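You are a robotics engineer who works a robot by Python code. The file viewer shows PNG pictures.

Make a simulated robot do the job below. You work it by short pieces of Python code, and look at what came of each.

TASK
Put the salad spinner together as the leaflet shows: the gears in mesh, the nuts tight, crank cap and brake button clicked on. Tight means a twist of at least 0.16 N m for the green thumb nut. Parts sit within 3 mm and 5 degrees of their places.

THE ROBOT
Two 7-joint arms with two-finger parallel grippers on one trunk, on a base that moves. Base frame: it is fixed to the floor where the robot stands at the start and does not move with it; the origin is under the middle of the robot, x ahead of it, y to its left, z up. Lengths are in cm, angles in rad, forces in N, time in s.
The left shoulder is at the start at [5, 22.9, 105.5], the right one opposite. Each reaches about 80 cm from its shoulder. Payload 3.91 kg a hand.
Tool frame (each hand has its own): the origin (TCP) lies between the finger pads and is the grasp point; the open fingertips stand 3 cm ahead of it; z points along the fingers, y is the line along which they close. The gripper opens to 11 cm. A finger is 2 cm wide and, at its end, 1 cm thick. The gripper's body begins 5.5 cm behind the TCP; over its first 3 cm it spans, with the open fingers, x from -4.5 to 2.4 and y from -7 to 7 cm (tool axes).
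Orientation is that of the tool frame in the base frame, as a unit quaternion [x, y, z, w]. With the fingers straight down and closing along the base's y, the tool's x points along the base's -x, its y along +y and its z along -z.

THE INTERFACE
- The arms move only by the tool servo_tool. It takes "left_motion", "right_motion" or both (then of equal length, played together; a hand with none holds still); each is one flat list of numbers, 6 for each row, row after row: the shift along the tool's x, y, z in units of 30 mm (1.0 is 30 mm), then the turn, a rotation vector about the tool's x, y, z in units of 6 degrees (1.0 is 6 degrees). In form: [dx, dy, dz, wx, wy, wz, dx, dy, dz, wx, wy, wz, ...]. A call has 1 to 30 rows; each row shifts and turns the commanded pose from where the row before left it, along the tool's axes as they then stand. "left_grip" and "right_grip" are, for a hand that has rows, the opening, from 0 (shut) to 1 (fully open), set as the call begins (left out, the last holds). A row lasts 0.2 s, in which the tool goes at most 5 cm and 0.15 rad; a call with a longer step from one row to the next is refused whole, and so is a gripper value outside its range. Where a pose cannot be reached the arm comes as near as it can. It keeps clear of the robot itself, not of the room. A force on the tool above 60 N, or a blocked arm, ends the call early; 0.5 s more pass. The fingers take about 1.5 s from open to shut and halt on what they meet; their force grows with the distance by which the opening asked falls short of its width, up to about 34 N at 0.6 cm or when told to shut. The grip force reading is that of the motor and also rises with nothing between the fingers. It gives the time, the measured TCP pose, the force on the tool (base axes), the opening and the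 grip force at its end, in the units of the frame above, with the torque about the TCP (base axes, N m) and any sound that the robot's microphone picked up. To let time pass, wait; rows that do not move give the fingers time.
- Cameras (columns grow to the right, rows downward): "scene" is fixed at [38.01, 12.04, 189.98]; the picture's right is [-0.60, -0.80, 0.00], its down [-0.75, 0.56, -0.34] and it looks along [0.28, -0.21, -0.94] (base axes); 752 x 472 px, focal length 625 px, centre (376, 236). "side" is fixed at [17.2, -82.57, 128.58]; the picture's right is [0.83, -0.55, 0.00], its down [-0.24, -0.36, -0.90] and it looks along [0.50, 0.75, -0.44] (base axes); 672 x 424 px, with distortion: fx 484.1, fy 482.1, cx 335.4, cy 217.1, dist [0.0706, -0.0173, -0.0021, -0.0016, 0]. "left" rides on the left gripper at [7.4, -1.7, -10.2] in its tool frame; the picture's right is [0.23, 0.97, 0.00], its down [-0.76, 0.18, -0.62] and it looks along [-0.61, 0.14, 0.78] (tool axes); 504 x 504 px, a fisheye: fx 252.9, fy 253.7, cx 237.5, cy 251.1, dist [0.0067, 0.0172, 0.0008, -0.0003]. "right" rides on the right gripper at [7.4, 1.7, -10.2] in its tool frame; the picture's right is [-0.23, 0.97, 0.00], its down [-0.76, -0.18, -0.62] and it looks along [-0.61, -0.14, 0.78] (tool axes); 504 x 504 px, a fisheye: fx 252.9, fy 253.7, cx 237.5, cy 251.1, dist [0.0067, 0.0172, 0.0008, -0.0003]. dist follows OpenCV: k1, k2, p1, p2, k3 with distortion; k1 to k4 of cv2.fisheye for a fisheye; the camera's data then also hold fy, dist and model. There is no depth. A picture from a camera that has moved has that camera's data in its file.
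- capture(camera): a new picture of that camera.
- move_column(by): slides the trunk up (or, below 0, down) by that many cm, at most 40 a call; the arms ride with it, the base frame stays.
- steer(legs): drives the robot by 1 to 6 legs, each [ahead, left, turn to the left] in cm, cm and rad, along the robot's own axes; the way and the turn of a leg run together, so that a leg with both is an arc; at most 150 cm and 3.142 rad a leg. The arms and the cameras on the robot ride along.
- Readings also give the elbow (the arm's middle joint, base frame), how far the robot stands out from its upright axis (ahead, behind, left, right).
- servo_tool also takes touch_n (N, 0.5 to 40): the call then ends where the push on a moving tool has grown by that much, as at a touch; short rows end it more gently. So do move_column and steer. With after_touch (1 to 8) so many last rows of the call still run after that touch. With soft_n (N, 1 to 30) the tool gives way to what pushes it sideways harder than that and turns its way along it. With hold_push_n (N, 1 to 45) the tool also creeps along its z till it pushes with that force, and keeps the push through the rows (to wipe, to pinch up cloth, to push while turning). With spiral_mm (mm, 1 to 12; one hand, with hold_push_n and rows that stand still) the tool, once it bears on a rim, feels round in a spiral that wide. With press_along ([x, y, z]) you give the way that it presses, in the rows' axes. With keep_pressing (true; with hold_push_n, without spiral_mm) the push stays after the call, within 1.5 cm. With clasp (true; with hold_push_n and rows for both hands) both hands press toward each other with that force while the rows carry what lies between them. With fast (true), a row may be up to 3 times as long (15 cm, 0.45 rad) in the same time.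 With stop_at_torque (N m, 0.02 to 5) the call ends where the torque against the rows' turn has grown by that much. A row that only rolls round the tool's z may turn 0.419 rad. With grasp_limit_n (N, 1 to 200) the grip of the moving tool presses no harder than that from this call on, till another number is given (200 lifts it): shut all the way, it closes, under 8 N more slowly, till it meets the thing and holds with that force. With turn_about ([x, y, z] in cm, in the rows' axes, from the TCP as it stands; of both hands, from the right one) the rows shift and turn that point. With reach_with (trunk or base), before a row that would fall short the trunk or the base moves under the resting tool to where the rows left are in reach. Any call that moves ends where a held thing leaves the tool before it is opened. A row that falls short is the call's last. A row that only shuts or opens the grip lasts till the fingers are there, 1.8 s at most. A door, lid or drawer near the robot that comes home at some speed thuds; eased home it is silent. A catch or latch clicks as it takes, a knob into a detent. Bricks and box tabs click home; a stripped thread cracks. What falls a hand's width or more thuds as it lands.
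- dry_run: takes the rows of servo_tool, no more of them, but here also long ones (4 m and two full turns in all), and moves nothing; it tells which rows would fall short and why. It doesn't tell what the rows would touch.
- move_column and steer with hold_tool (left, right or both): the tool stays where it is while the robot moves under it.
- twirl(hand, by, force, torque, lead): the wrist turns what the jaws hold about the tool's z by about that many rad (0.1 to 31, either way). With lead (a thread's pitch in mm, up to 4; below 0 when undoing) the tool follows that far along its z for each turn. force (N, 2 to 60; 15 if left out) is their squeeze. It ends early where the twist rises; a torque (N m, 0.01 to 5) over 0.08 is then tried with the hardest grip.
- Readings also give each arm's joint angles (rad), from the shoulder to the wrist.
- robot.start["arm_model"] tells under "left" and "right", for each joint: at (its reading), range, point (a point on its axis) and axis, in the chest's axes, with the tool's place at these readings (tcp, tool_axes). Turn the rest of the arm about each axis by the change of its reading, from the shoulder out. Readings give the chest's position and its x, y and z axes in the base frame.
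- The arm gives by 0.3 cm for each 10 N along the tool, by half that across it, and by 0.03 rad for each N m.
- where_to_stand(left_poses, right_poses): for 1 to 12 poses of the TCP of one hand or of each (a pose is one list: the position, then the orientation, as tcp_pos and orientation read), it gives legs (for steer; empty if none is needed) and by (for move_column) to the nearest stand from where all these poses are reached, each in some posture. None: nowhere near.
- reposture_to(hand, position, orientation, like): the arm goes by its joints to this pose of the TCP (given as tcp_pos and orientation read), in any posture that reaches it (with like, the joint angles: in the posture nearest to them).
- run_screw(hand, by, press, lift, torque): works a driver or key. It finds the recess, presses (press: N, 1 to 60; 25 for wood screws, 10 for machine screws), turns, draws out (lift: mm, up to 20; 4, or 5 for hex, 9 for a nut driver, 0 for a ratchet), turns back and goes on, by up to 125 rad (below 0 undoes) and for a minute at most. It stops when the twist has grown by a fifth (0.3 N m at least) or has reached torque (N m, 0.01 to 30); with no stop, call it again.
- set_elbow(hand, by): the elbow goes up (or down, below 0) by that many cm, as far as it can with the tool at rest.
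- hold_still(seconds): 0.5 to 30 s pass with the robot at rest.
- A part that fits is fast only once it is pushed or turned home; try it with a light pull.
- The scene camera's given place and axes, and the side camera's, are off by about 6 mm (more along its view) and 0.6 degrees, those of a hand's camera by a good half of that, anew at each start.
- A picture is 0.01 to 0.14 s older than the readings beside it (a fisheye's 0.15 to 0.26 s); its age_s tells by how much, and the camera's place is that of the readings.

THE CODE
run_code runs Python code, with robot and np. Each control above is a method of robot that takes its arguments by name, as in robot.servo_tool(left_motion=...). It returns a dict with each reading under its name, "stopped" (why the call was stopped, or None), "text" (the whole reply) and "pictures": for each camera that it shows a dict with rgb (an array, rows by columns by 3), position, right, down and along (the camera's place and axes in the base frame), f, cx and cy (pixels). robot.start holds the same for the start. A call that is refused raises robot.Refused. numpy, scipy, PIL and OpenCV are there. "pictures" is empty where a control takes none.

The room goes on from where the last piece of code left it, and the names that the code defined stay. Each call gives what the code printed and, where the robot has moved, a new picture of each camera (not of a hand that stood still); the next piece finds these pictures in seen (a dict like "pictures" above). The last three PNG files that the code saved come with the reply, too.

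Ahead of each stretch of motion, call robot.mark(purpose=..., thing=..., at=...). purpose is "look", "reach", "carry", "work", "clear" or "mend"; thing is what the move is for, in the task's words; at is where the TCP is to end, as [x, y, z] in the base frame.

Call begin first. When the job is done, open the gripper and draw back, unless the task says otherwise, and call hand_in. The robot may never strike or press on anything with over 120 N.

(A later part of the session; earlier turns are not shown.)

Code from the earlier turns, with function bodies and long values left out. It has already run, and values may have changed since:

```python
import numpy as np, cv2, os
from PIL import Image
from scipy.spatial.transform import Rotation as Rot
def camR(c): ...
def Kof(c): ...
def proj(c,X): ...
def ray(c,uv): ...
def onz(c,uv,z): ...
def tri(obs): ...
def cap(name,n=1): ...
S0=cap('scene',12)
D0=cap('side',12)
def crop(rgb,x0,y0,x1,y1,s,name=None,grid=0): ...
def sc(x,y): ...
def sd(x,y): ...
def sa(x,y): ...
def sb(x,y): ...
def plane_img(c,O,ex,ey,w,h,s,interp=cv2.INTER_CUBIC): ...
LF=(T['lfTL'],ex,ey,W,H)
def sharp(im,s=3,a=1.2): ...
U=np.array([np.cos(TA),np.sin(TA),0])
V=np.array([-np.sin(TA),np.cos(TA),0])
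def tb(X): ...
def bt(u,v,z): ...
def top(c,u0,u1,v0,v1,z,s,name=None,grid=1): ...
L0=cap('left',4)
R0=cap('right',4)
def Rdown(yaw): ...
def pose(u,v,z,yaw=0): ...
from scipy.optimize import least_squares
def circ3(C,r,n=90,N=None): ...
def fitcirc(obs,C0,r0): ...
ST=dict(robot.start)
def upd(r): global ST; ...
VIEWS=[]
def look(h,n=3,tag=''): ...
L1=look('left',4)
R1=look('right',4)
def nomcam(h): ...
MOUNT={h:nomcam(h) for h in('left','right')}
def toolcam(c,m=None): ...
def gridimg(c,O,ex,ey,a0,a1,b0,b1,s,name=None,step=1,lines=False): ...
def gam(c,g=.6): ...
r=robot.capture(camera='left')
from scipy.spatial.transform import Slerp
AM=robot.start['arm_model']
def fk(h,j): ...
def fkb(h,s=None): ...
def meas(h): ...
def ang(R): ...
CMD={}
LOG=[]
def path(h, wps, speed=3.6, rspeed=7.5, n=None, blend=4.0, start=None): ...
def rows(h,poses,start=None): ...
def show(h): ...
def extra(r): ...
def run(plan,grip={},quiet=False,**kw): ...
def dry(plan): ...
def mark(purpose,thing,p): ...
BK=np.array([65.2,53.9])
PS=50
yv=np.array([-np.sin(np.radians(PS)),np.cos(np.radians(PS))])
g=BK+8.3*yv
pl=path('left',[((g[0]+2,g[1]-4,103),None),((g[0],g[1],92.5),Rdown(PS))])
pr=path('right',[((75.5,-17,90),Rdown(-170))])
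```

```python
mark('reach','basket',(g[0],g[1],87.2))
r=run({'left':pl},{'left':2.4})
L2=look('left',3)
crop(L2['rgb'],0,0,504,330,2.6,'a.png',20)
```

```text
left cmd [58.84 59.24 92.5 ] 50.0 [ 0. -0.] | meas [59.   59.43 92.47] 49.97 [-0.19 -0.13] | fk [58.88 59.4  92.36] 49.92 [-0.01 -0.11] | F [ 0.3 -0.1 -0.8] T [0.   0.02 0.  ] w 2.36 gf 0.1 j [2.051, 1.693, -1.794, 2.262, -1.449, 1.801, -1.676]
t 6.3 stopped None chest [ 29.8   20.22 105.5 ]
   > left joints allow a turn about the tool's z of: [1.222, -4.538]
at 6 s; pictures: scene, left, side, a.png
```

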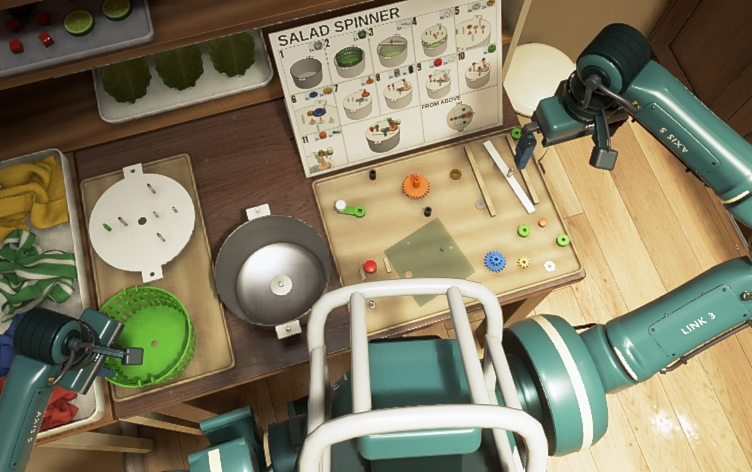

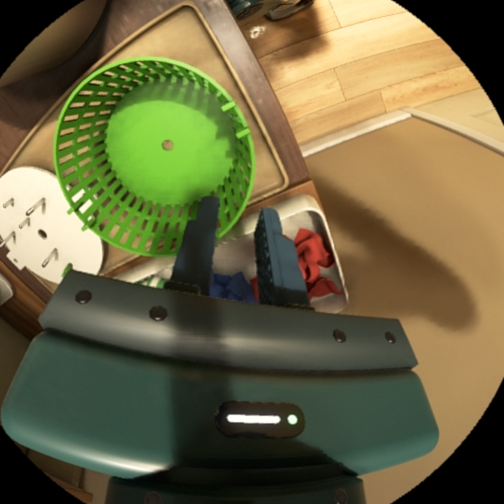

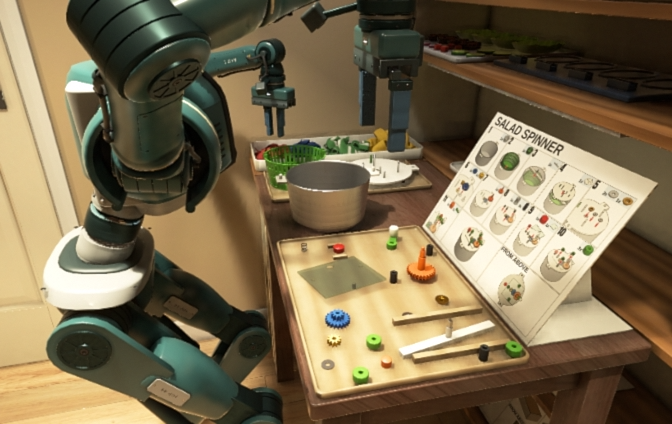

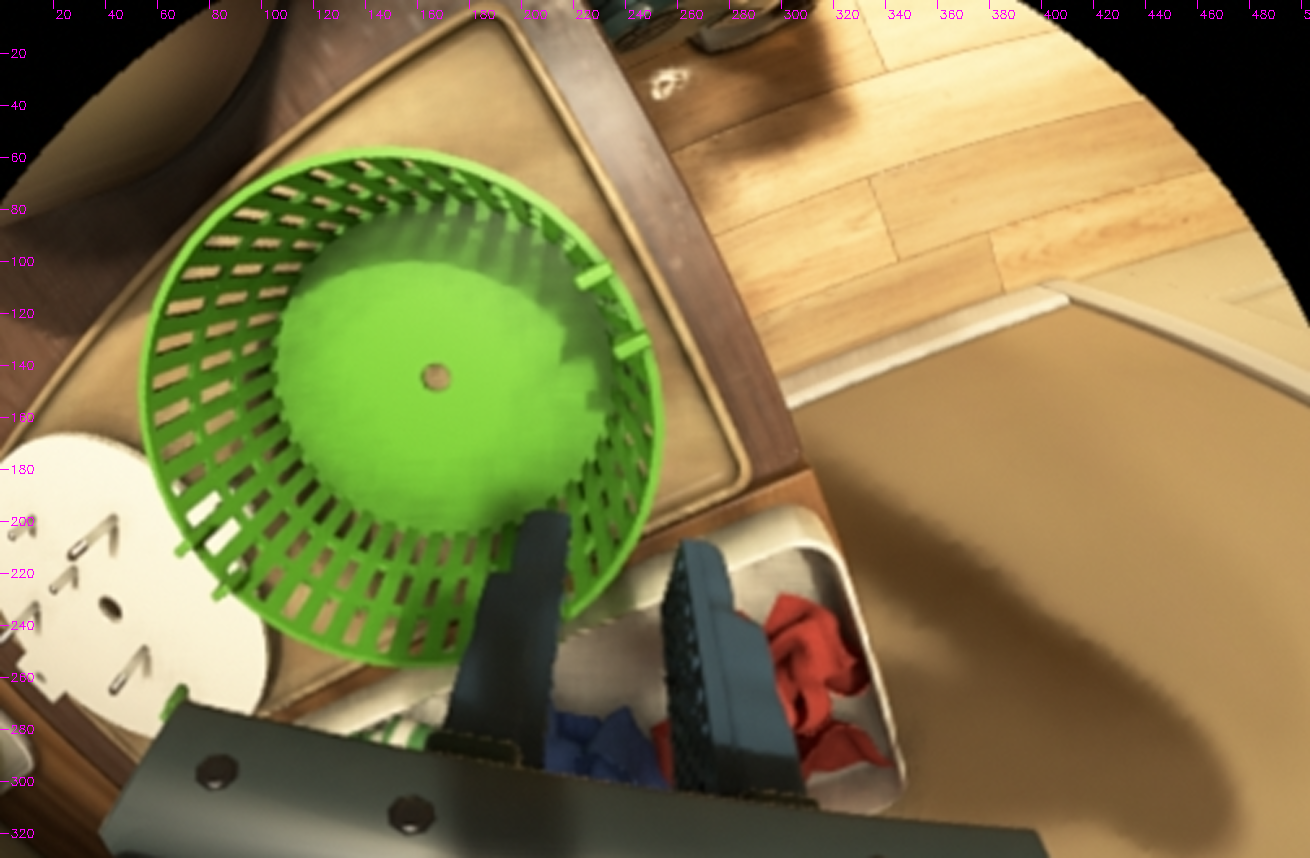

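```python
S1=look('scene',6); D1=look('side',6)
a=top(S0,50,102,20,68,77,14,None,5); b=top(S1,50,102,20,68,77,14,None,5)
Image.fromarray(np.hstack([a,b])).save('a.png')
d=np.abs(S1['rgb'].astype(int)-S0['rgb']).max(2); Image.fromarray(np.clip(d*4,0,255).astype(np.uint8)).resize((1128,708)).save('b.png')
top(L2,50,76,42,68,85.2,40,'c.png',2)
print(tb(ST['left_elbow']))
```

```text
[ 33.74023549  73.90955966 104.49      ]
at 6 s; pictures: a.png, b.png, c.png
```

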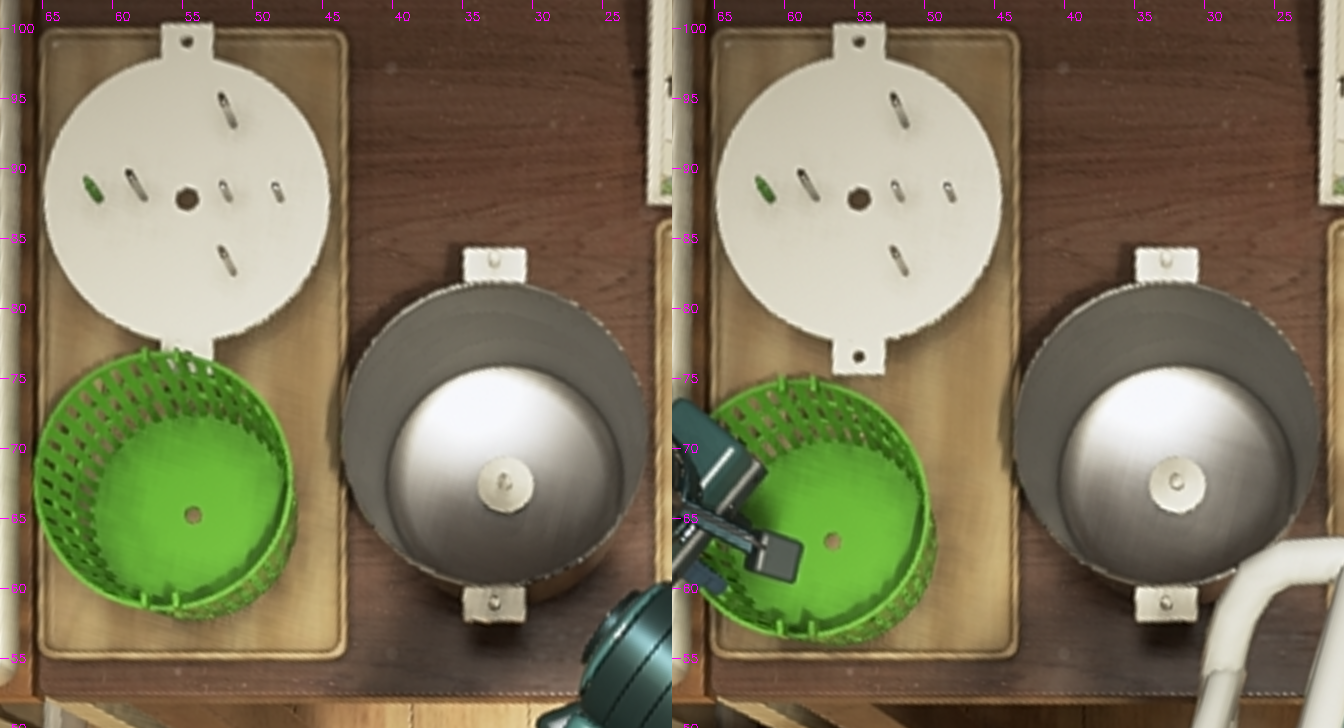

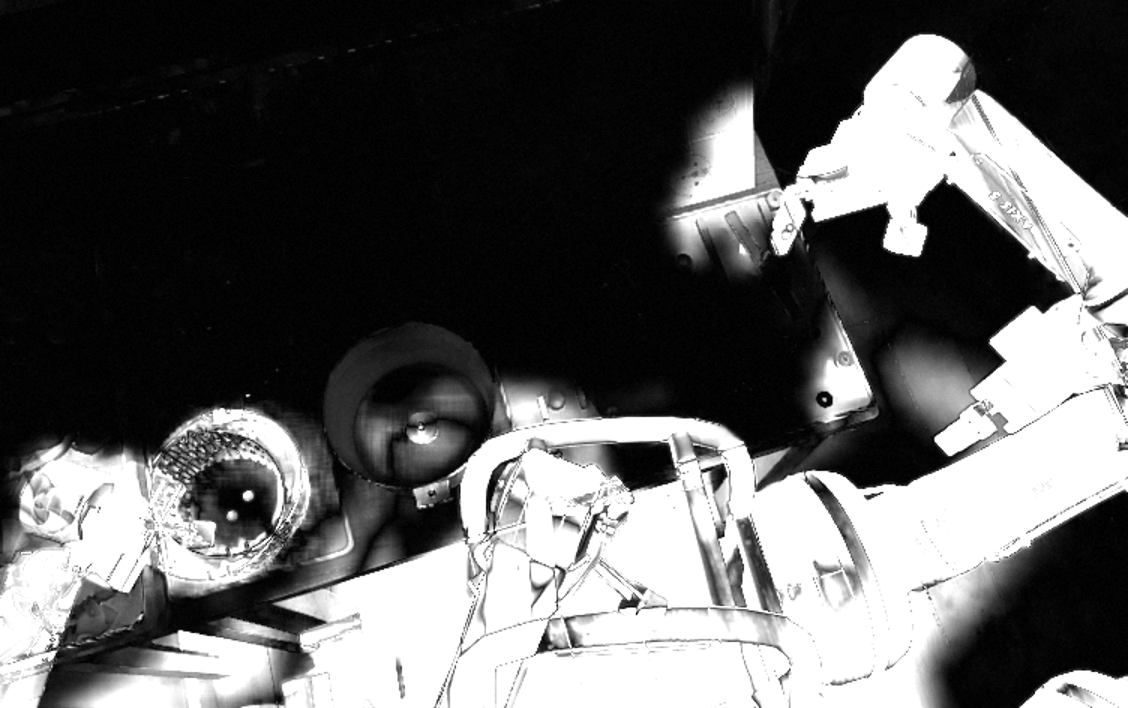

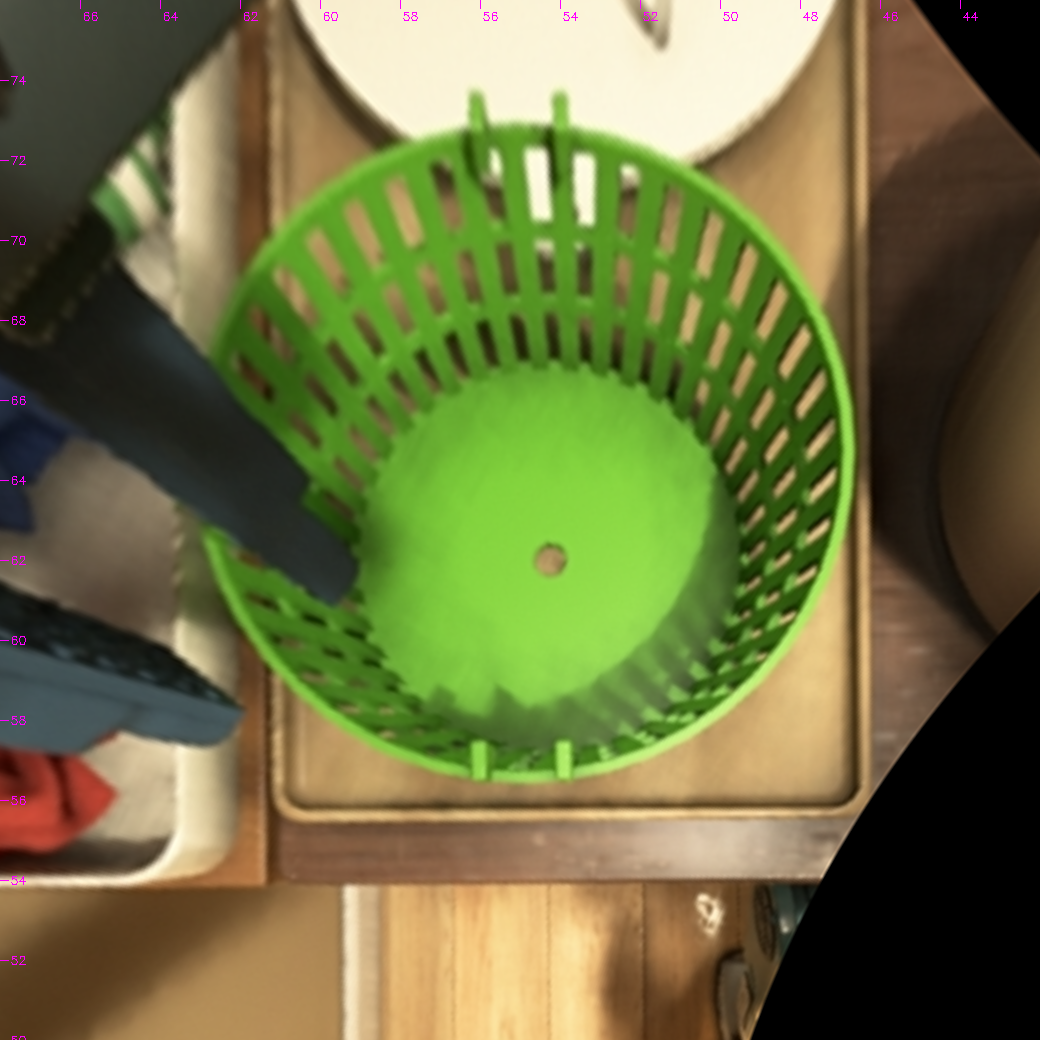

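```python
print(L2['age_s'],S1['age_s'],tb(onz(L2,(167.5,144.5),77.2)))
r=upd(robot.hold_still(seconds=1.0)); show('left'); show('right'); extra(r)
L2=look('left',3); S1=look('scene',4); D1=look('side',4)
a=top(S0,50,102,20,68,77,14,None,5); b=top(S1,50,102,20,68,77,14,None,5)
Image.fromarray(np.hstack([a,b])).save('a.png')
top(L2,50,76,42,68,85.2,40,'c.png',2)
print(L2['position'],VIEWS[-6]['position'])
```

```text
0.247 0.088 [64.85788112 54.96084405 77.2       ]
left cmd [58.84 59.24 92.5 ] 50.0 [ 0. -0.] | meas [59.01 59.43 92.49] 49.83 [-0.03 -0.16] | fk [58.85 59.37 92.36] 49.89 [-0.07 -0.2 ] | F [-0.1  0.3 -0.3] T [-0.02 -0.01  0.  ] w 2.36 gf 0.1 j [2.051, 1.693, -1.794, 2.262, -1.447, 1.801, -1.676]
right cmd [ 64.33 -13.45 113.04] -0.28 [ 0.07 -0.02] | meas [ 64.23 -13.32 112.99] -0.34 [0. 0.] | fk [ 64.21 -13.33 112.83] -0.4 [-0.1   0.01] | F [0.  0.2 0.4] T [ 0.   -0.01  0.02] w 10.99 gf 0.0 j [-0.138, 2.19, 0.623, 1.803, -0.852, 1.791, -2.581]
   > left_mean force: [0.04, 0.06, 0.15]
   > right_mean force: [0.18, 0.05, 0.0]
[ 70.18  30.79 102.58] [ 70.18  30.79 102.56]
at 7 s; pictures: scene, side, a.png, c.png
```

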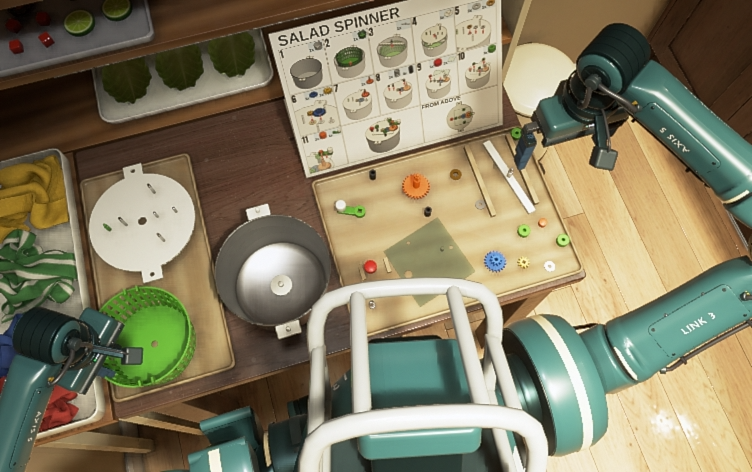

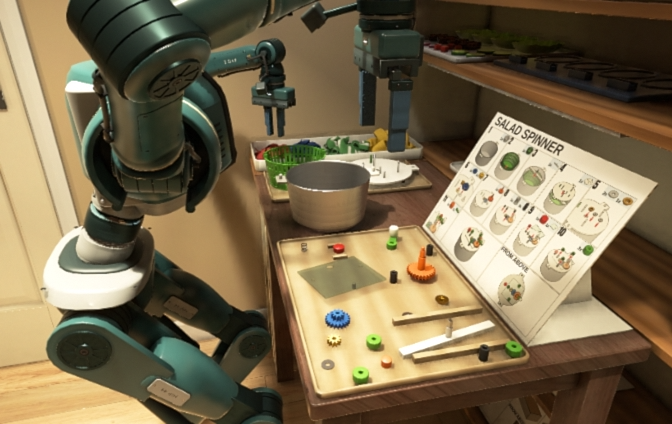

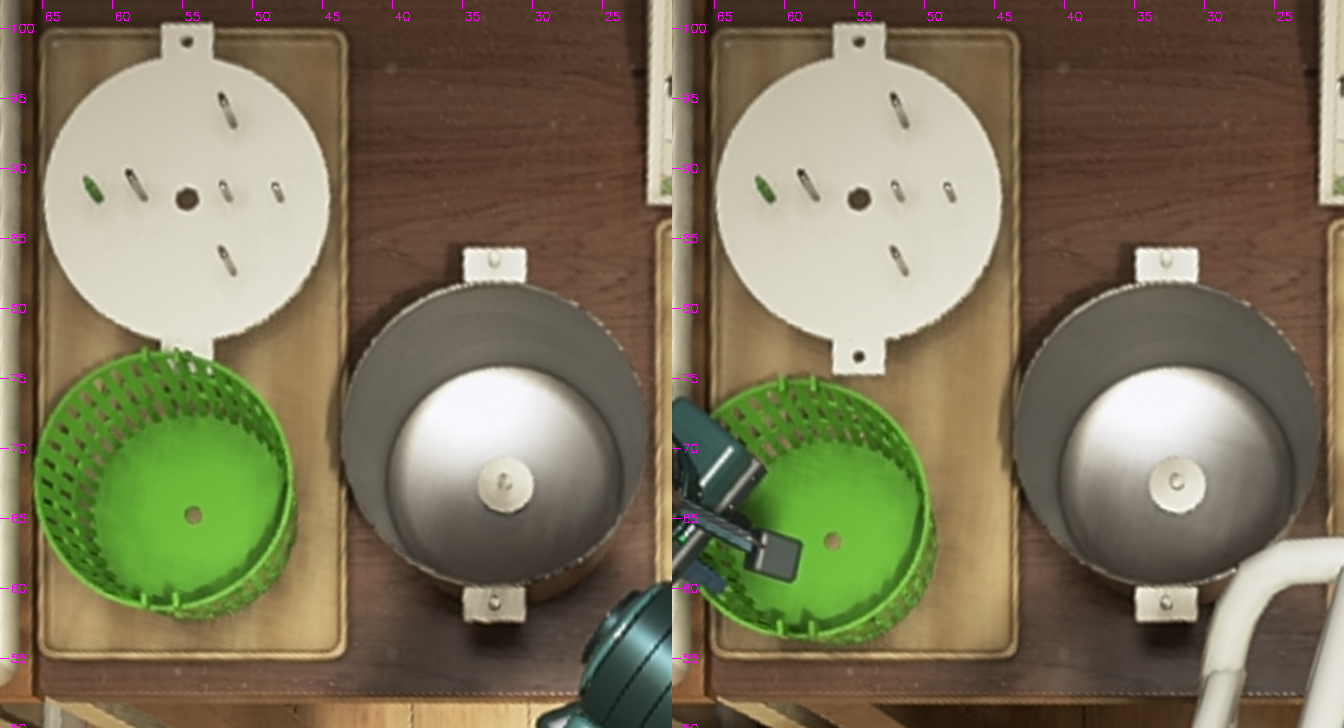

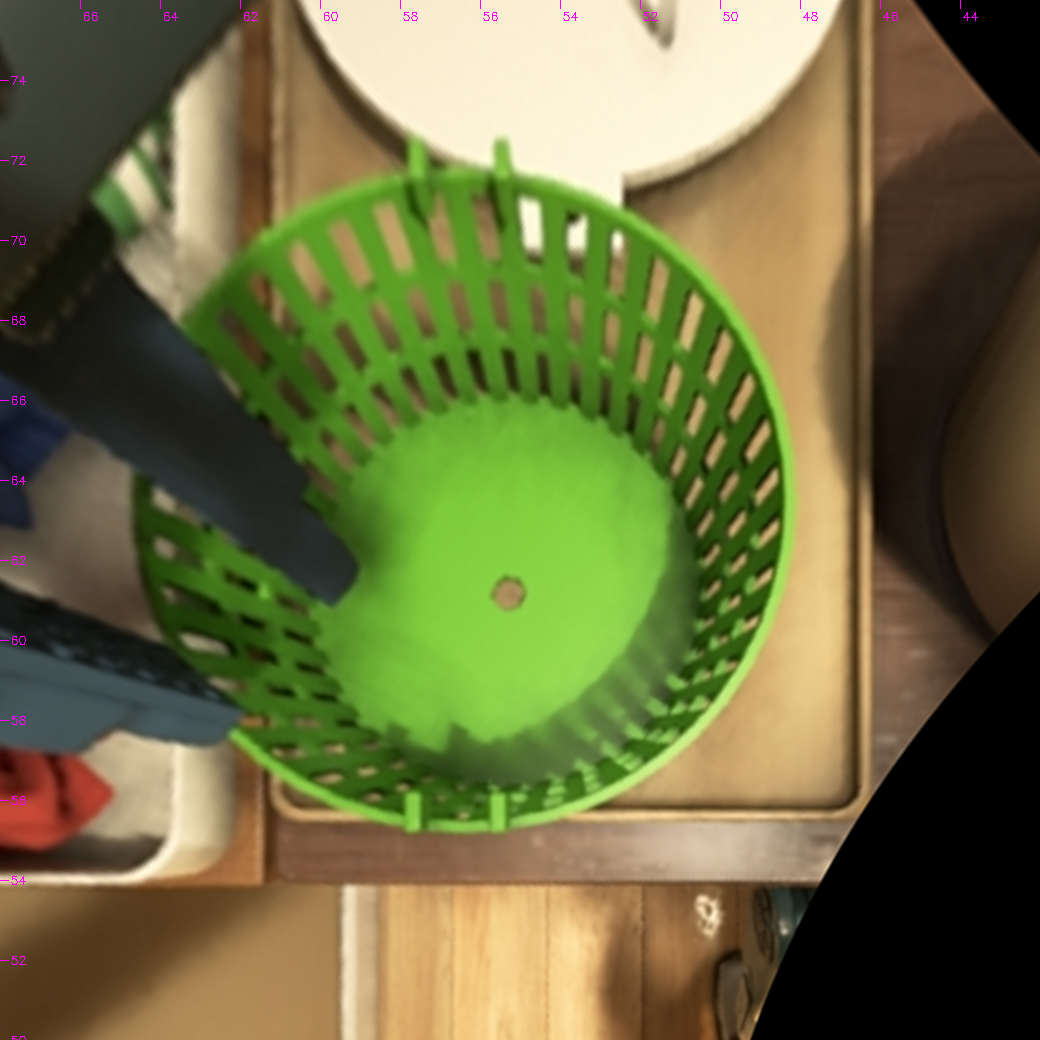

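```python
for c,h in((L0,'left'),(R0,'right')):
    s=robot.start; c['hand']=h; c['tcp']=np.array(s[h+'_tcp_pos']); c['q']=np.array(s[h+'_orientation']); c['j']=np.array(s[h+'_joint angles']); c['chest']=(np.array(s['chest position']),np.array(s['chest axes'])); c['w']=11.
    c['raw']={k:np.array(c[k]) for k in('position','right','down','along')}
for c,h in((S0,'scene'),(D0,'side')):
    c['hand']=h; c['raw']={k:np.array(c[k]) for k in('position','right','down','along')}
NOM={h:nomcam(h) for h in('left','right')}
def toolpose(c):
    h=c['hand']; p0,R0_=NOM[h]; Rc=Rot.from_matrix(camR(c['raw']).T@R0_); pc=c['raw']['position']-Rc.apply(p0)
    p,R,_=fk(h,c['j']); C=c['chest'][1].T; pf=c['chest'][0]+C@p; Rf=Rot.from_matrix(C@R); Rq=Rot.from_quat(c['q'])
    return (pc+c['tcp']+pf)/3, Rot.concatenate([Rc,Rq,Rf]).mean(), (pc,c['tcp'],pf,Rc,Rq,Rf)
for c in (L0,L1,L2,R0,R1):
    p,R,d=toolpose(c); print(c['hand'],[(x-p).round(2) for x in d[:3]],[np.degrees((R.inv()*x).as_rotvec()).round(2) for x in d[3:]])
FIX={'scene':np.zeros(6),'side':np.zeros(6)}
def setpose(c,dx=None):
    h=c['hand']
    if h in FIX:
        x=FIX[h]; c['position']=c['raw']['position']+x[:3]; M=Rot.from_matrix(camR(c['raw']).T)*Rot.from_rotvec(x[3:]); c['right'],c['down'],c['along']=M.as_matrix().T
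    else:
        if 'tp' not in c: c['tp']=toolpose(c)[:2]
        p,R=c['tp']; dx=c.get('dx') if dx is None else dx
        if dx is not None: p=p+dx[:3]; R=Rot.from_rotvec(dx[3:])*R
        c['P'],c['R']=p,R; c['position']=p+R.apply(MOUNT[h][0]); c['right'],c['down'],c['along']=R.apply(MOUNT[h][1])
    return c
for c in (L0,L1,L2,R0,R1,S0,D0,S1,D1): setpose(c)
def vmask(c):
    m=np.ones(c['rgb'].shape[:2],np.uint8)*255; h=c['hand']
    if h in('left','right'):
        m[:]=0; cv2.circle(m,(237,251),268,255,-1); tc=toolcam(c); w=c['w']/2
        for s in(-1,1):
            P=[[x,s*y,z] for x in(-1.4,1.4) for y in(w-.3,w+1.9) for z in(-6,3.3)]
            cv2.fillConvexPoly(m,cv2.convexHull(proj(tc,P).astype(np.int32)),0)
        P=proj(tc,[[2.4,y,-5.1] for y in np.linspace(-7.5,7.5,20)]); cv2.fillPoly(m,[np.vstack([P,[[504,P[-1,1]],[504,504],[0,504],[0,P[0,1]]]]).astype(np.int32)],0)
    return m
def tracks(views,O,ex,ey,w,h,s,win=9,srch=1.0,nmax=120,thr=.85):
    ims=[];ms=[]
    for c in views:
        im=plane_img(c,O,ex,ey,w,h,s); g=cv2.GaussianBlur(cv2.cvtColor(im,cv2.COLOR_RGB2GRAY).astype(np.float32),(0,0),1.2); g=g-cv2.GaussianBlur(g,(0,0),5); ims.append(g)
        m=plane_img(dict(c,rgb=vmask(c)),O,ex,ey,w,h,s,cv2.INTER_NEAREST); ms.append(cv2.erode(m,np.ones((2*win+3,2*win+3),np.uint8),borderValue=0))
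    cs=cv2.goodFeaturesToTrack(ims[0],nmax,.01,win,mask=ms[0],blockSize=win); out=[]; S=int(srch*s)
    for x,y in ([] if cs is None else cs.reshape(-1,2).astype(int)):
        X=lambda x,y: np.array(O)+(x+.5)/s*np.array(ex)+(y+.5)/s*np.array(ey)
        t=ims[0][y-win:y+win+1,x-win:x+win+1]; tr=[(views[0],proj(views[0],X(x,y))[0])]
        for c,g,m in list(zip(views,ims,ms))[1:]:
            if not m[y,x] or y-win-S<0 or x-win-S<0 or y+win+S>=g.shape[0] or x+win+S>=g.shape[1]: continue
            R=cv2.matchTemplate(g[y-win-S:y+win+S+1,x-win-S:x+win+S+1],t,cv2.TM_CCOEFF_NORMED); j,i=np.unravel_index(R.argmax(),R.shape)
            if R[j,i]<thr or min(i,j)<1 or max(i,j)>2*S-1: continue
            H=np.array([[R[j,i-1]-2*R[j,i]+R[j,i+1],(R[j+1,i+1]+R[j-1,i-1]-R[j+1,i-1]-R[j-1,i+1])/4],[0,R[j-1,i]-2*R[j,i]+R[j+1,i]]]); H[1,0]=H[0,1]
            if np.linalg.eigvalsh(H).max()>-.012: continue
            d=-np.linalg.solve(H,[(R[j,i+1]-R[j,i-1])/2,(R[j+1,i]-R[j-1,i])/2])
            if np.abs(d).max()>1: continue
            tr.append((c,proj(c,X(x+i-S+d[0],y+j-S+d[1]))[0]))
        if len(tr)>1: out.append(tr)
    return out
def tplane(u0,u1,v0,v1,z): return bt(u1,v1,z),-V,-U,v1-v0,u1-u0
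TR=[]
for nm,t in dict(tray=tracks([S0,L0,L1,R0,R1,D0],*tplane(50,90,-27,24,77.1),10),tray2=tracks([R1,L0,L1,R0],*tplane(50,90,-27,24,77.1),10),tab=tracks([S0,L1,L2,L0],*tplane(50,104,20,70,76.7),10),
   lid=tracks([S1,L1,L2],*tplane(72,102,40,68,79.4),12),leaf=tracks([S0,L0,L1,R1,R0,D0],*LF,10),floor=tracks([R0,L0,R1,L1,L2,S0],*tplane(0,100,-90,90,0),3,srch=3)).items():
    print(nm,len(t),sum(len(x) for x in t)); TR+=t
gridimg(gam(toolcam(L2)),[1,0,0],[0,1,0],[0,0,1],-5,5,-6,5,90,'a.png',1,False)
a=crop(gam(L1)['rgb'],90,170,170,260,7,None,10); b=crop(gam(L1)['rgb'],300,205,380,295,7,None,10); c=crop(gam(R1)['rgb'],100,205,180,295,7,None,10); d=crop(gam(R1)['rgb'],305,170,385,260,7,None,10)
Image.fromarray(np.vstack([np.hstack([a,b]),np.hstack([c,d])])).save('b.png')
```

```text
left [array([-0.07, -0.15,  0.01]), array([-0.  ,  0.02, -0.01]), array([ 0.07,  0.13, -0.  ])] [array([ 0.11,  0.11, -0.04]), array([-0.04, -0.11,  0.05]), array([-0.07, -0.01, -0.01])]
left [array([-0.03, -0.07, -0.1 ]), array([-0.1 ,  0.02, -0.01]), array([0.13, 0.05, 0.11])] [array([0.04, 0.04, 0.1 ]), array([ 0.  , -0.  , -0.04]), array([-0.05, -0.04, -0.06])]
left [array([ 0.12, -0.06, -0.05]), array([0.03, 0.03, 0.09]), array([-0.14,  0.03, -0.04])] [array([-0.07,  0.03, -0.07]), array([ 0.04, -0.05,  0.07]), array([0.03, 0.01, 0.01])]
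right [array([ 0.06, -0.03,  0.03]), array([-0.07, -0.01, -0.03]), array([ 0.01,  0.04, -0.  ])] [array([ 0.01, -0.02, -0.03]), array([-0.02,  0.03,  0.12]), array([ 0.01, -0.01, -0.09])]
right [array([-0.  ,  0.17, -0.05]), array([-0.03, -0.12,  0.01]), array([ 0.03, -0.05,  0.04])] [array([0.03, 0.02, 0.09]), array([-0.02,  0.02, -0.02]), array([-0.  , -0.04, -0.07])]
tray 50 131
tray2 32 71
tab 6 13
lid 14 31
leaf 103 250
floor 31 72
at 7 s; pictures: a.png, b.png
```

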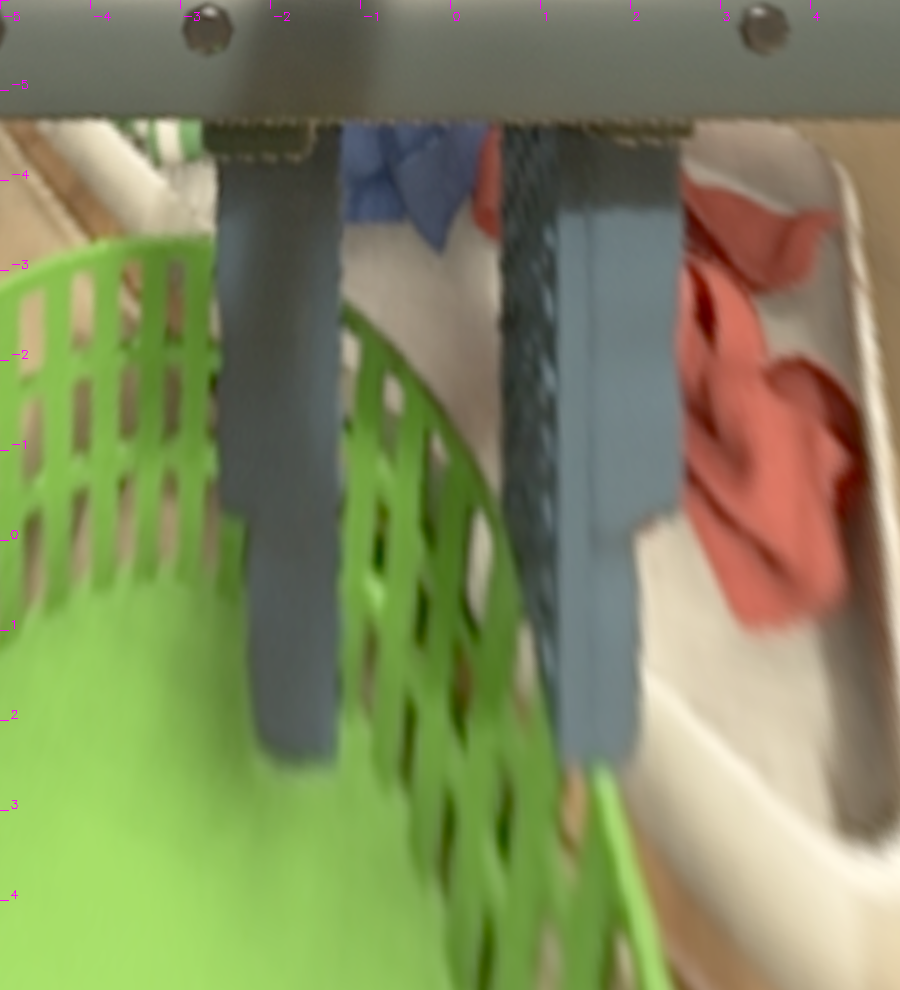

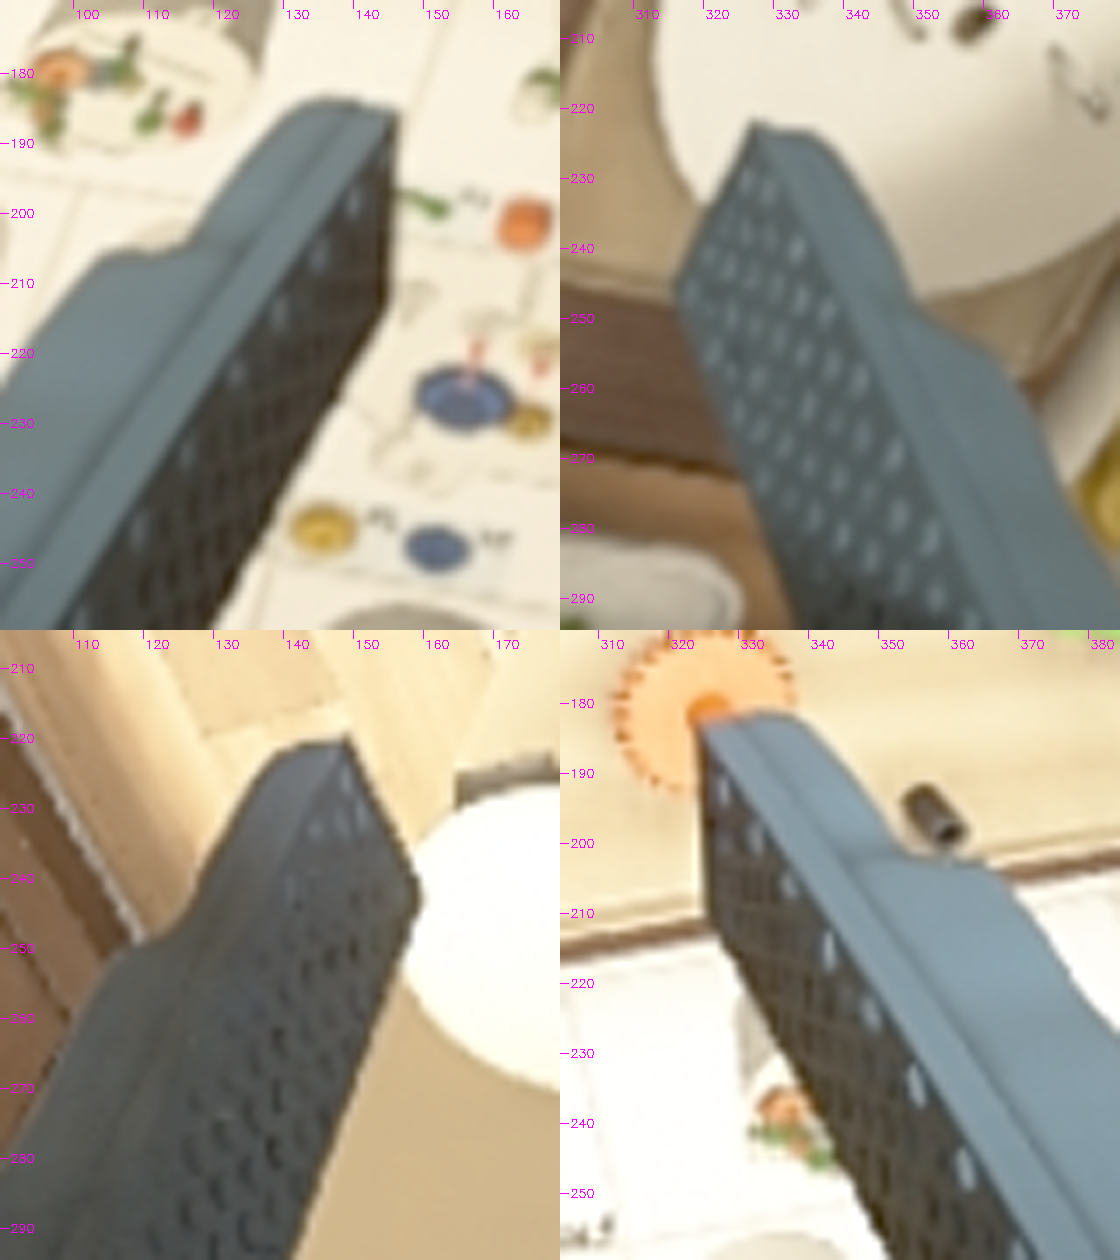

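```python
from scipy.sparse import lil_matrix
FING={'left':[((1,-1),(146.2,185.6)),((-1,-1),(145.2,213.1)),((1,1),(327.4,221.8)),((-1,1),(315.6,245.9))],
      'right':[((1,-1),(149.2,219.8)),((-1,-1),(159.9,243.1)),((1,1),(324.4,182.1)),((-1,1),(325.5,210.2))]}
MX={'left':np.zeros(6),'right':np.zeros(6)}; GP=np.array([1.0,3.0,5.5])
def setmount():
    for h in MX:
        p,R=NOM[h]; MOUNT[h]=(p+MX[h][:3],Rot.from_rotvec(MX[h][3:]).apply(R))
def ba(TR,sig=.35,verbose=True,extra_res=None):
    global GP
    vs=[]
    for t in TR:
        for c,_ in t:
            if not any(c is v for v in vs): vs.append(c)
    hv=[c for c in vs if c['hand'] in MX]
    idx=[[ (i,uv) for i,t in enumerate(TR) for c,uv in t if c is v] for v in vs]
    I=[np.array([i for i,_ in l]) for l in idx]; UV=[np.array([u for _,u in l]) for l in idx]; n=len(TR)
    def apply(x):
        global GP
        MX['left']=x[0:6]; MX['right']=x[6:12]; FIX['scene']=x[12:18]; FIX['side']=x[18:24]; GP=x[24:27]; setmount()
        for k,c in enumerate(hv): c['dx']=x[27+6*k:33+6*k]
        for c in vs: setpose(c)
    W=[np.ones(len(i)) for i in I]
    def pts():
        Ds=[ray(c,u) for c,u in zip(vs,UV)]; dist=[np.full(len(i),50.) for i in I]
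        for it in range(2):
            A=np.zeros((n,3,3)); b=np.zeros((n,3))
            for c,i,d,r,w in zip(vs,I,Ds,dist,W):
                M=(np.eye(3)-d[:,:,None]*d[:,None,:])*((c['f']/r*w)**2)[:,None,None]; A[i]+=M; b[i]+=M@c['position']
            X=np.linalg.solve(A+1e-6*np.eye(3),b[...,None])[...,0]; dist=[np.linalg.norm(X[i]-c['position'],axis=1) for c,i in zip(vs,I)]
        return X
    def res(x,full=False):
        apply(x); X=pts(); E=[proj(c,X[i])-u for c,i,u in zip(vs,I,UV)]
        if full: return X,E
        o=[(e*w[:,None]/sig).ravel() for e,w in zip(E,W)]
        for h,c in(('left',L1),('right',R1)):
            o.append((proj(toolcam(c),[[s[0]*GP[0],s[1]*GP[2],GP[1]] for s,_ in FING[h]])-[u for _,u in FING[h]]).ravel()/.35)
        o+=[x[0:3]/.25,x[6:9]/.25,x[3:6]/.005,x[9:12]/.005,x[12:15]/.7,x[18:21]/.7,x[15:18]/.01,x[21:24]/.01,(GP-[1,3,5.5])/[.1,.15,.05]]
        for c in hv: o+=[c['dx'][:3]/.05,c['dx'][3:]/.001]
        if extra_res: o.append(extra_res())
        return np.concatenate(o)
    x=np.concatenate([MX['left'],MX['right'],FIX['scene'],FIX['side'],GP]+[c.get('dx',np.zeros(6)) for c in hv])
    sc_=np.concatenate([[1,1,1,.02,.02,.02]]*4+[[1,1,1]]+[[1,1,1,.02,.02,.02]]*len(hv))
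    for it in range(5):
        if it or True:
            X,E=res(x,True); k=[3,1.5,.8,.6,.6][it]; W=[1/np.sqrt(1+(np.linalg.norm(e,axis=1)/k)**4) for e in E]
        s=least_squares(res,x,x_scale=sc_,max_nfev=4); x=s.x
    X,E=res(x,True); cov=np.linalg.inv(s.jac.T@s.jac); sd_=np.sqrt(np.diag(cov))
    if verbose:
        for k,nm in enumerate(['left','right','scene','side']): print(nm,x[6*k:6*k+3].round(2),np.degrees(x[6*k+3:6*k+6]).round(2),'+-',sd_[6*k:6*k+3].round(2),np.degrees(sd_[6*k+3:6*k+6]).round(2))
        print('GP',GP.round(3),sd_[24:27].round(2))
        for c,e in zip(vs,E): print(c['hand'],len(e),np.median(np.linalg.norm(e,axis=1)).round(2),(c['dx'][:3].round(2),np.degrees(c['dx'][3:]).round(2)) if 'dx' in c else '')
        for h,c in(('left',L1),('right',R1)): print((proj(toolcam(c),[[s[0]*GP[0],s[1]*GP[2],GP[1]] for s,_ in FING[h]])-[u for _,u in FING[h]]).round(2).ravel())
    for c in VIEWS: setpose(c)
    return X
X=ba(TR)
Xt=tb(X); print('tray z',np.percentile(Xt[:82,2],[10,25,50,75]).round(2),'lid z',np.percentile(Xt[88:102,2],[25,50,75]).round(2),'floor',np.percentile(Xt[-31:,2],[25,50,75]).round(2))
```

```text
left [0.08 0.05 0.23] [0.12 0.07 0.34] +- [0.06 0.03 0.12] [0.08 0.11 0.07]
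right [ 0.11  0.16 -0.21] [0.01 0.07 0.08] +- [0.06 0.03 0.12] [0.08 0.11 0.07]
scene [-0.06  0.16 -0.09] [0.09 0.22 0.29] +- [0.18 0.16 0.16] [0.1  0.09 0.06]
side [-0.46 -0.03 -0.28] [-0.24  0.12 -0.12] +- [0.25 0.31 0.33] [0.21 0.18 0.18]
GP [0.956 2.977 5.55 ] [0.01 0.12 0.04]
scene 170 0.05 
left 54 0.17 (array([-0.01,  0.  ,  0.06]), array([ 0.  ,  0.01, -0.02]))
right 48 0.14 (array([-0.03, -0.01, -0.01]), array([-0.01, -0.  ,  0.  ]))
right 70 0.1 (array([-0.  ,  0.02, -0.05]), array([-0.01,  0.01,  0.04]))
left 95 0.07 (array([ 0.07,  0.03, -0.  ]), array([ 0.01, -0.03,  0.02]))
side 108 0.04 
scene 14 0.11 
left 9 0.08 (array([-0.02, -0.05,  0.  ]), array([-0.02,  0.01, -0.02]))
[ 0.1  -0.27  0.14  0.39 -0.27  0.03 -0.04 -0.3 ]
[-0.52 -0.25  0.14 -0.32 -0.04  0.61  0.36  0.13]
tray z [76.45 76.67 77.13 77.71] lid z [78.6  78.64 78.82] floor [-0.82 -0.61 -0.4 ]
at 7 s; pictures: none, as the robot has not moved
```

```python
from scipy.ndimage import map_coordinates, gaussian_filter1d
def samp(c,uv):
    f=c['rgb'].astype(np.float32); return np.stack([map_coordinates(f[...,k],[uv[:,1],uv[:,0]],order=1,mode='nearest') for k in range(3)],1)
def basis(N):
    N=np.array(N,float)/np.linalg.norm(N); a=np.cross(V,N); a/=np.linalg.norm(a); return a,np.cross(N,a),N
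def edges(c,C,r,band,N=(0,0,1),w=None,n=120,arcs=None,minf=1.,mask=True):
    # w: colour weights; the edge sought is where w.rgb rises outward (None: strongest change)
    a,b,N=basis(N); t=np.linspace(0,360,n,endpoint=False)
    if arcs: t=t[[any((x-lo)%360<=(hi-lo) for lo,hi in arcs) for x in t]]
    t=np.radians(t); D=np.cos(t)[:,None]*a+np.sin(t)[:,None]*b; m=61; rr=np.linspace(r-band,r+band,m); out=[]; M=vmask(c) if mask else None
    for d in D:
        uv=proj(c,C+rr[:,None]*d); 
        if uv.min()<1 or uv[:,0].max()>c['rgb'].shape[1]-2 or uv[:,1].max()>c['rgb'].shape[0]-2: continue
        if mask and not M[int(uv[m//2,1]),int(uv[m//2,0])]: continue
        st=np.linalg.norm(uv[-1]-uv[0])/(m-1); g=gaussian_filter1d(samp(c,uv),.6/st,axis=0,order=1,mode='nearest')/st
        g=np.linalg.norm(g,axis=1) if w is None else g@np.array(w,float); k=g.argmax()
        if k in(0,m-1) or g[k]<minf: continue
        e=(g[k-1]-g[k+1])/(2*(g[k-1]-2*g[k]+g[k+1])); out.append(proj(c,C+(rr[k]+e*(rr[1]-rr[0]))*d)[0])
    return np.array(out)
def cres(c,uv,C,r,N=(0,0,1)):
    N=np.array(N,float)/np.linalg.norm(N); d=ray(c,uv); t=((C-c['position'])@N)/(d@N); X=c['position']+d*t[:,None]; n=X-C; rho=np.linalg.norm(n,axis=1); n/=rho[:,None]
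    m=np.cross(np.cross(N,n),d); m/=np.linalg.norm(m,axis=1)[:,None]; return (rho-r)*np.abs((m*n).sum(1))*c['f']/t
def cfit(cs,p,r,band,free='uvr',w=None,arcs=None,tilt=(0,0),it=3,mask=True,n=120,minf=1.,q=False):
    # p in table axes; free: letters of u v z r t
    x=np.array(list(p)+[r]+list(tilt),float); ii=[k for k,ch in enumerate('uvzrtt') if ch in free]
    for k in range(it):
        Nn=lambda x: bt(x[4],x[5],1)
        E=[edges(c,bt(*x[:3]),x[3],band*(1 if k<it-1 else .6),Nn(x),w,n,arcs[j] if isinstance(arcs,dict) else arcs,minf,mask) for j,c in enumerate(cs)]
        def res(y):
            z=x.copy(); z[ii]=y; return np.concatenate([cres(c,e,bt(*z[:3]),z[3],Nn(z)) for c,e in zip(cs,E) if len(e)])
        s=least_squares(res,x[ii],loss='cauchy',f_scale=.4); x[ii]=s.x
    if not q: print('circle',x[:3].round(3),'r',round(x[3],3),'tilt',np.degrees(x[4:]).round(2),'n',[len(e) for e in E],'med',np.median(np.abs(s.fun)).round(2))
    return x
def dcirc(im,c,box,x,col=(255,0,0)):
    x0,y0,s=box; x=list(x)+[0,0]; uv=proj(c,circ3(bt(*x[:3]),x[3],120,bt(x[4],x[5],1)))
    for p in uv[::2]: cv2.circle(im,(int((p[0]-x0+.5)*s),int((p[1]-y0+.5)*s)),1,col,-1)
GR=(1,-1.5,1)
bo=cfit([L2,S1],(63.4,56.4,85),8.2,.35,'uvzr',w=GR)
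bi=cfit([L2],bo[:3],bo[3]-.3,.15,'uvr',w=(0,1,0))
bh=cfit([L2,S1],(63.4,56.4,77),.6,.4,'uvzr',w=(-1,1.5,-1))
bf=cfit([L2],(bo[0],bo[1],bh[2]),7.0,.4,'r',w=(0,-1,0))
BW=cfit([L1,S1,D1],(67.3,31.8,87.6),9.8,.4,'uvzr')
im=crop(L2['rgb'],50,50,290,280,5,None,20)
for x in(bo,bh,bf): dcirc(im,L2,(50,50,5),x)
Image.fromarray(im).save('a.png')
im=crop(L1['rgb'],210,0,390,170,7,None,20); dcirc(im,L1,(210,0,7),BW); Image.fromarray(im).save('b.png')
im=crop(D1['rgb'],255,135,395,235,9,None,20); dcirc(im,D1,(255,135,9),BW); dcirc(im,D1,(255,135,9),bo); Image.fromarray(im).save('c.png')
```

```text
circle [63.589 56.366 84.468] r 8.592 tilt [0. 0.] n [96, 111] med 0.18
circle [63.587 56.359 84.468] r 8.297 tilt [0. 0.] n [89] med 0.07
circle [63.796 56.45  76.001] r 0.534 tilt [0. 0.] n [120, 120] med 0.14
circle [63.589 56.366 76.001] r 7.529 tilt [0. 0.] n [85] med 0.92
circle [67.372 31.557 87.494] r 9.951 tilt [0. 0.] n [110, 120, 119] med 0.19
at 7 s; pictures: a.png, b.png, c.png
```

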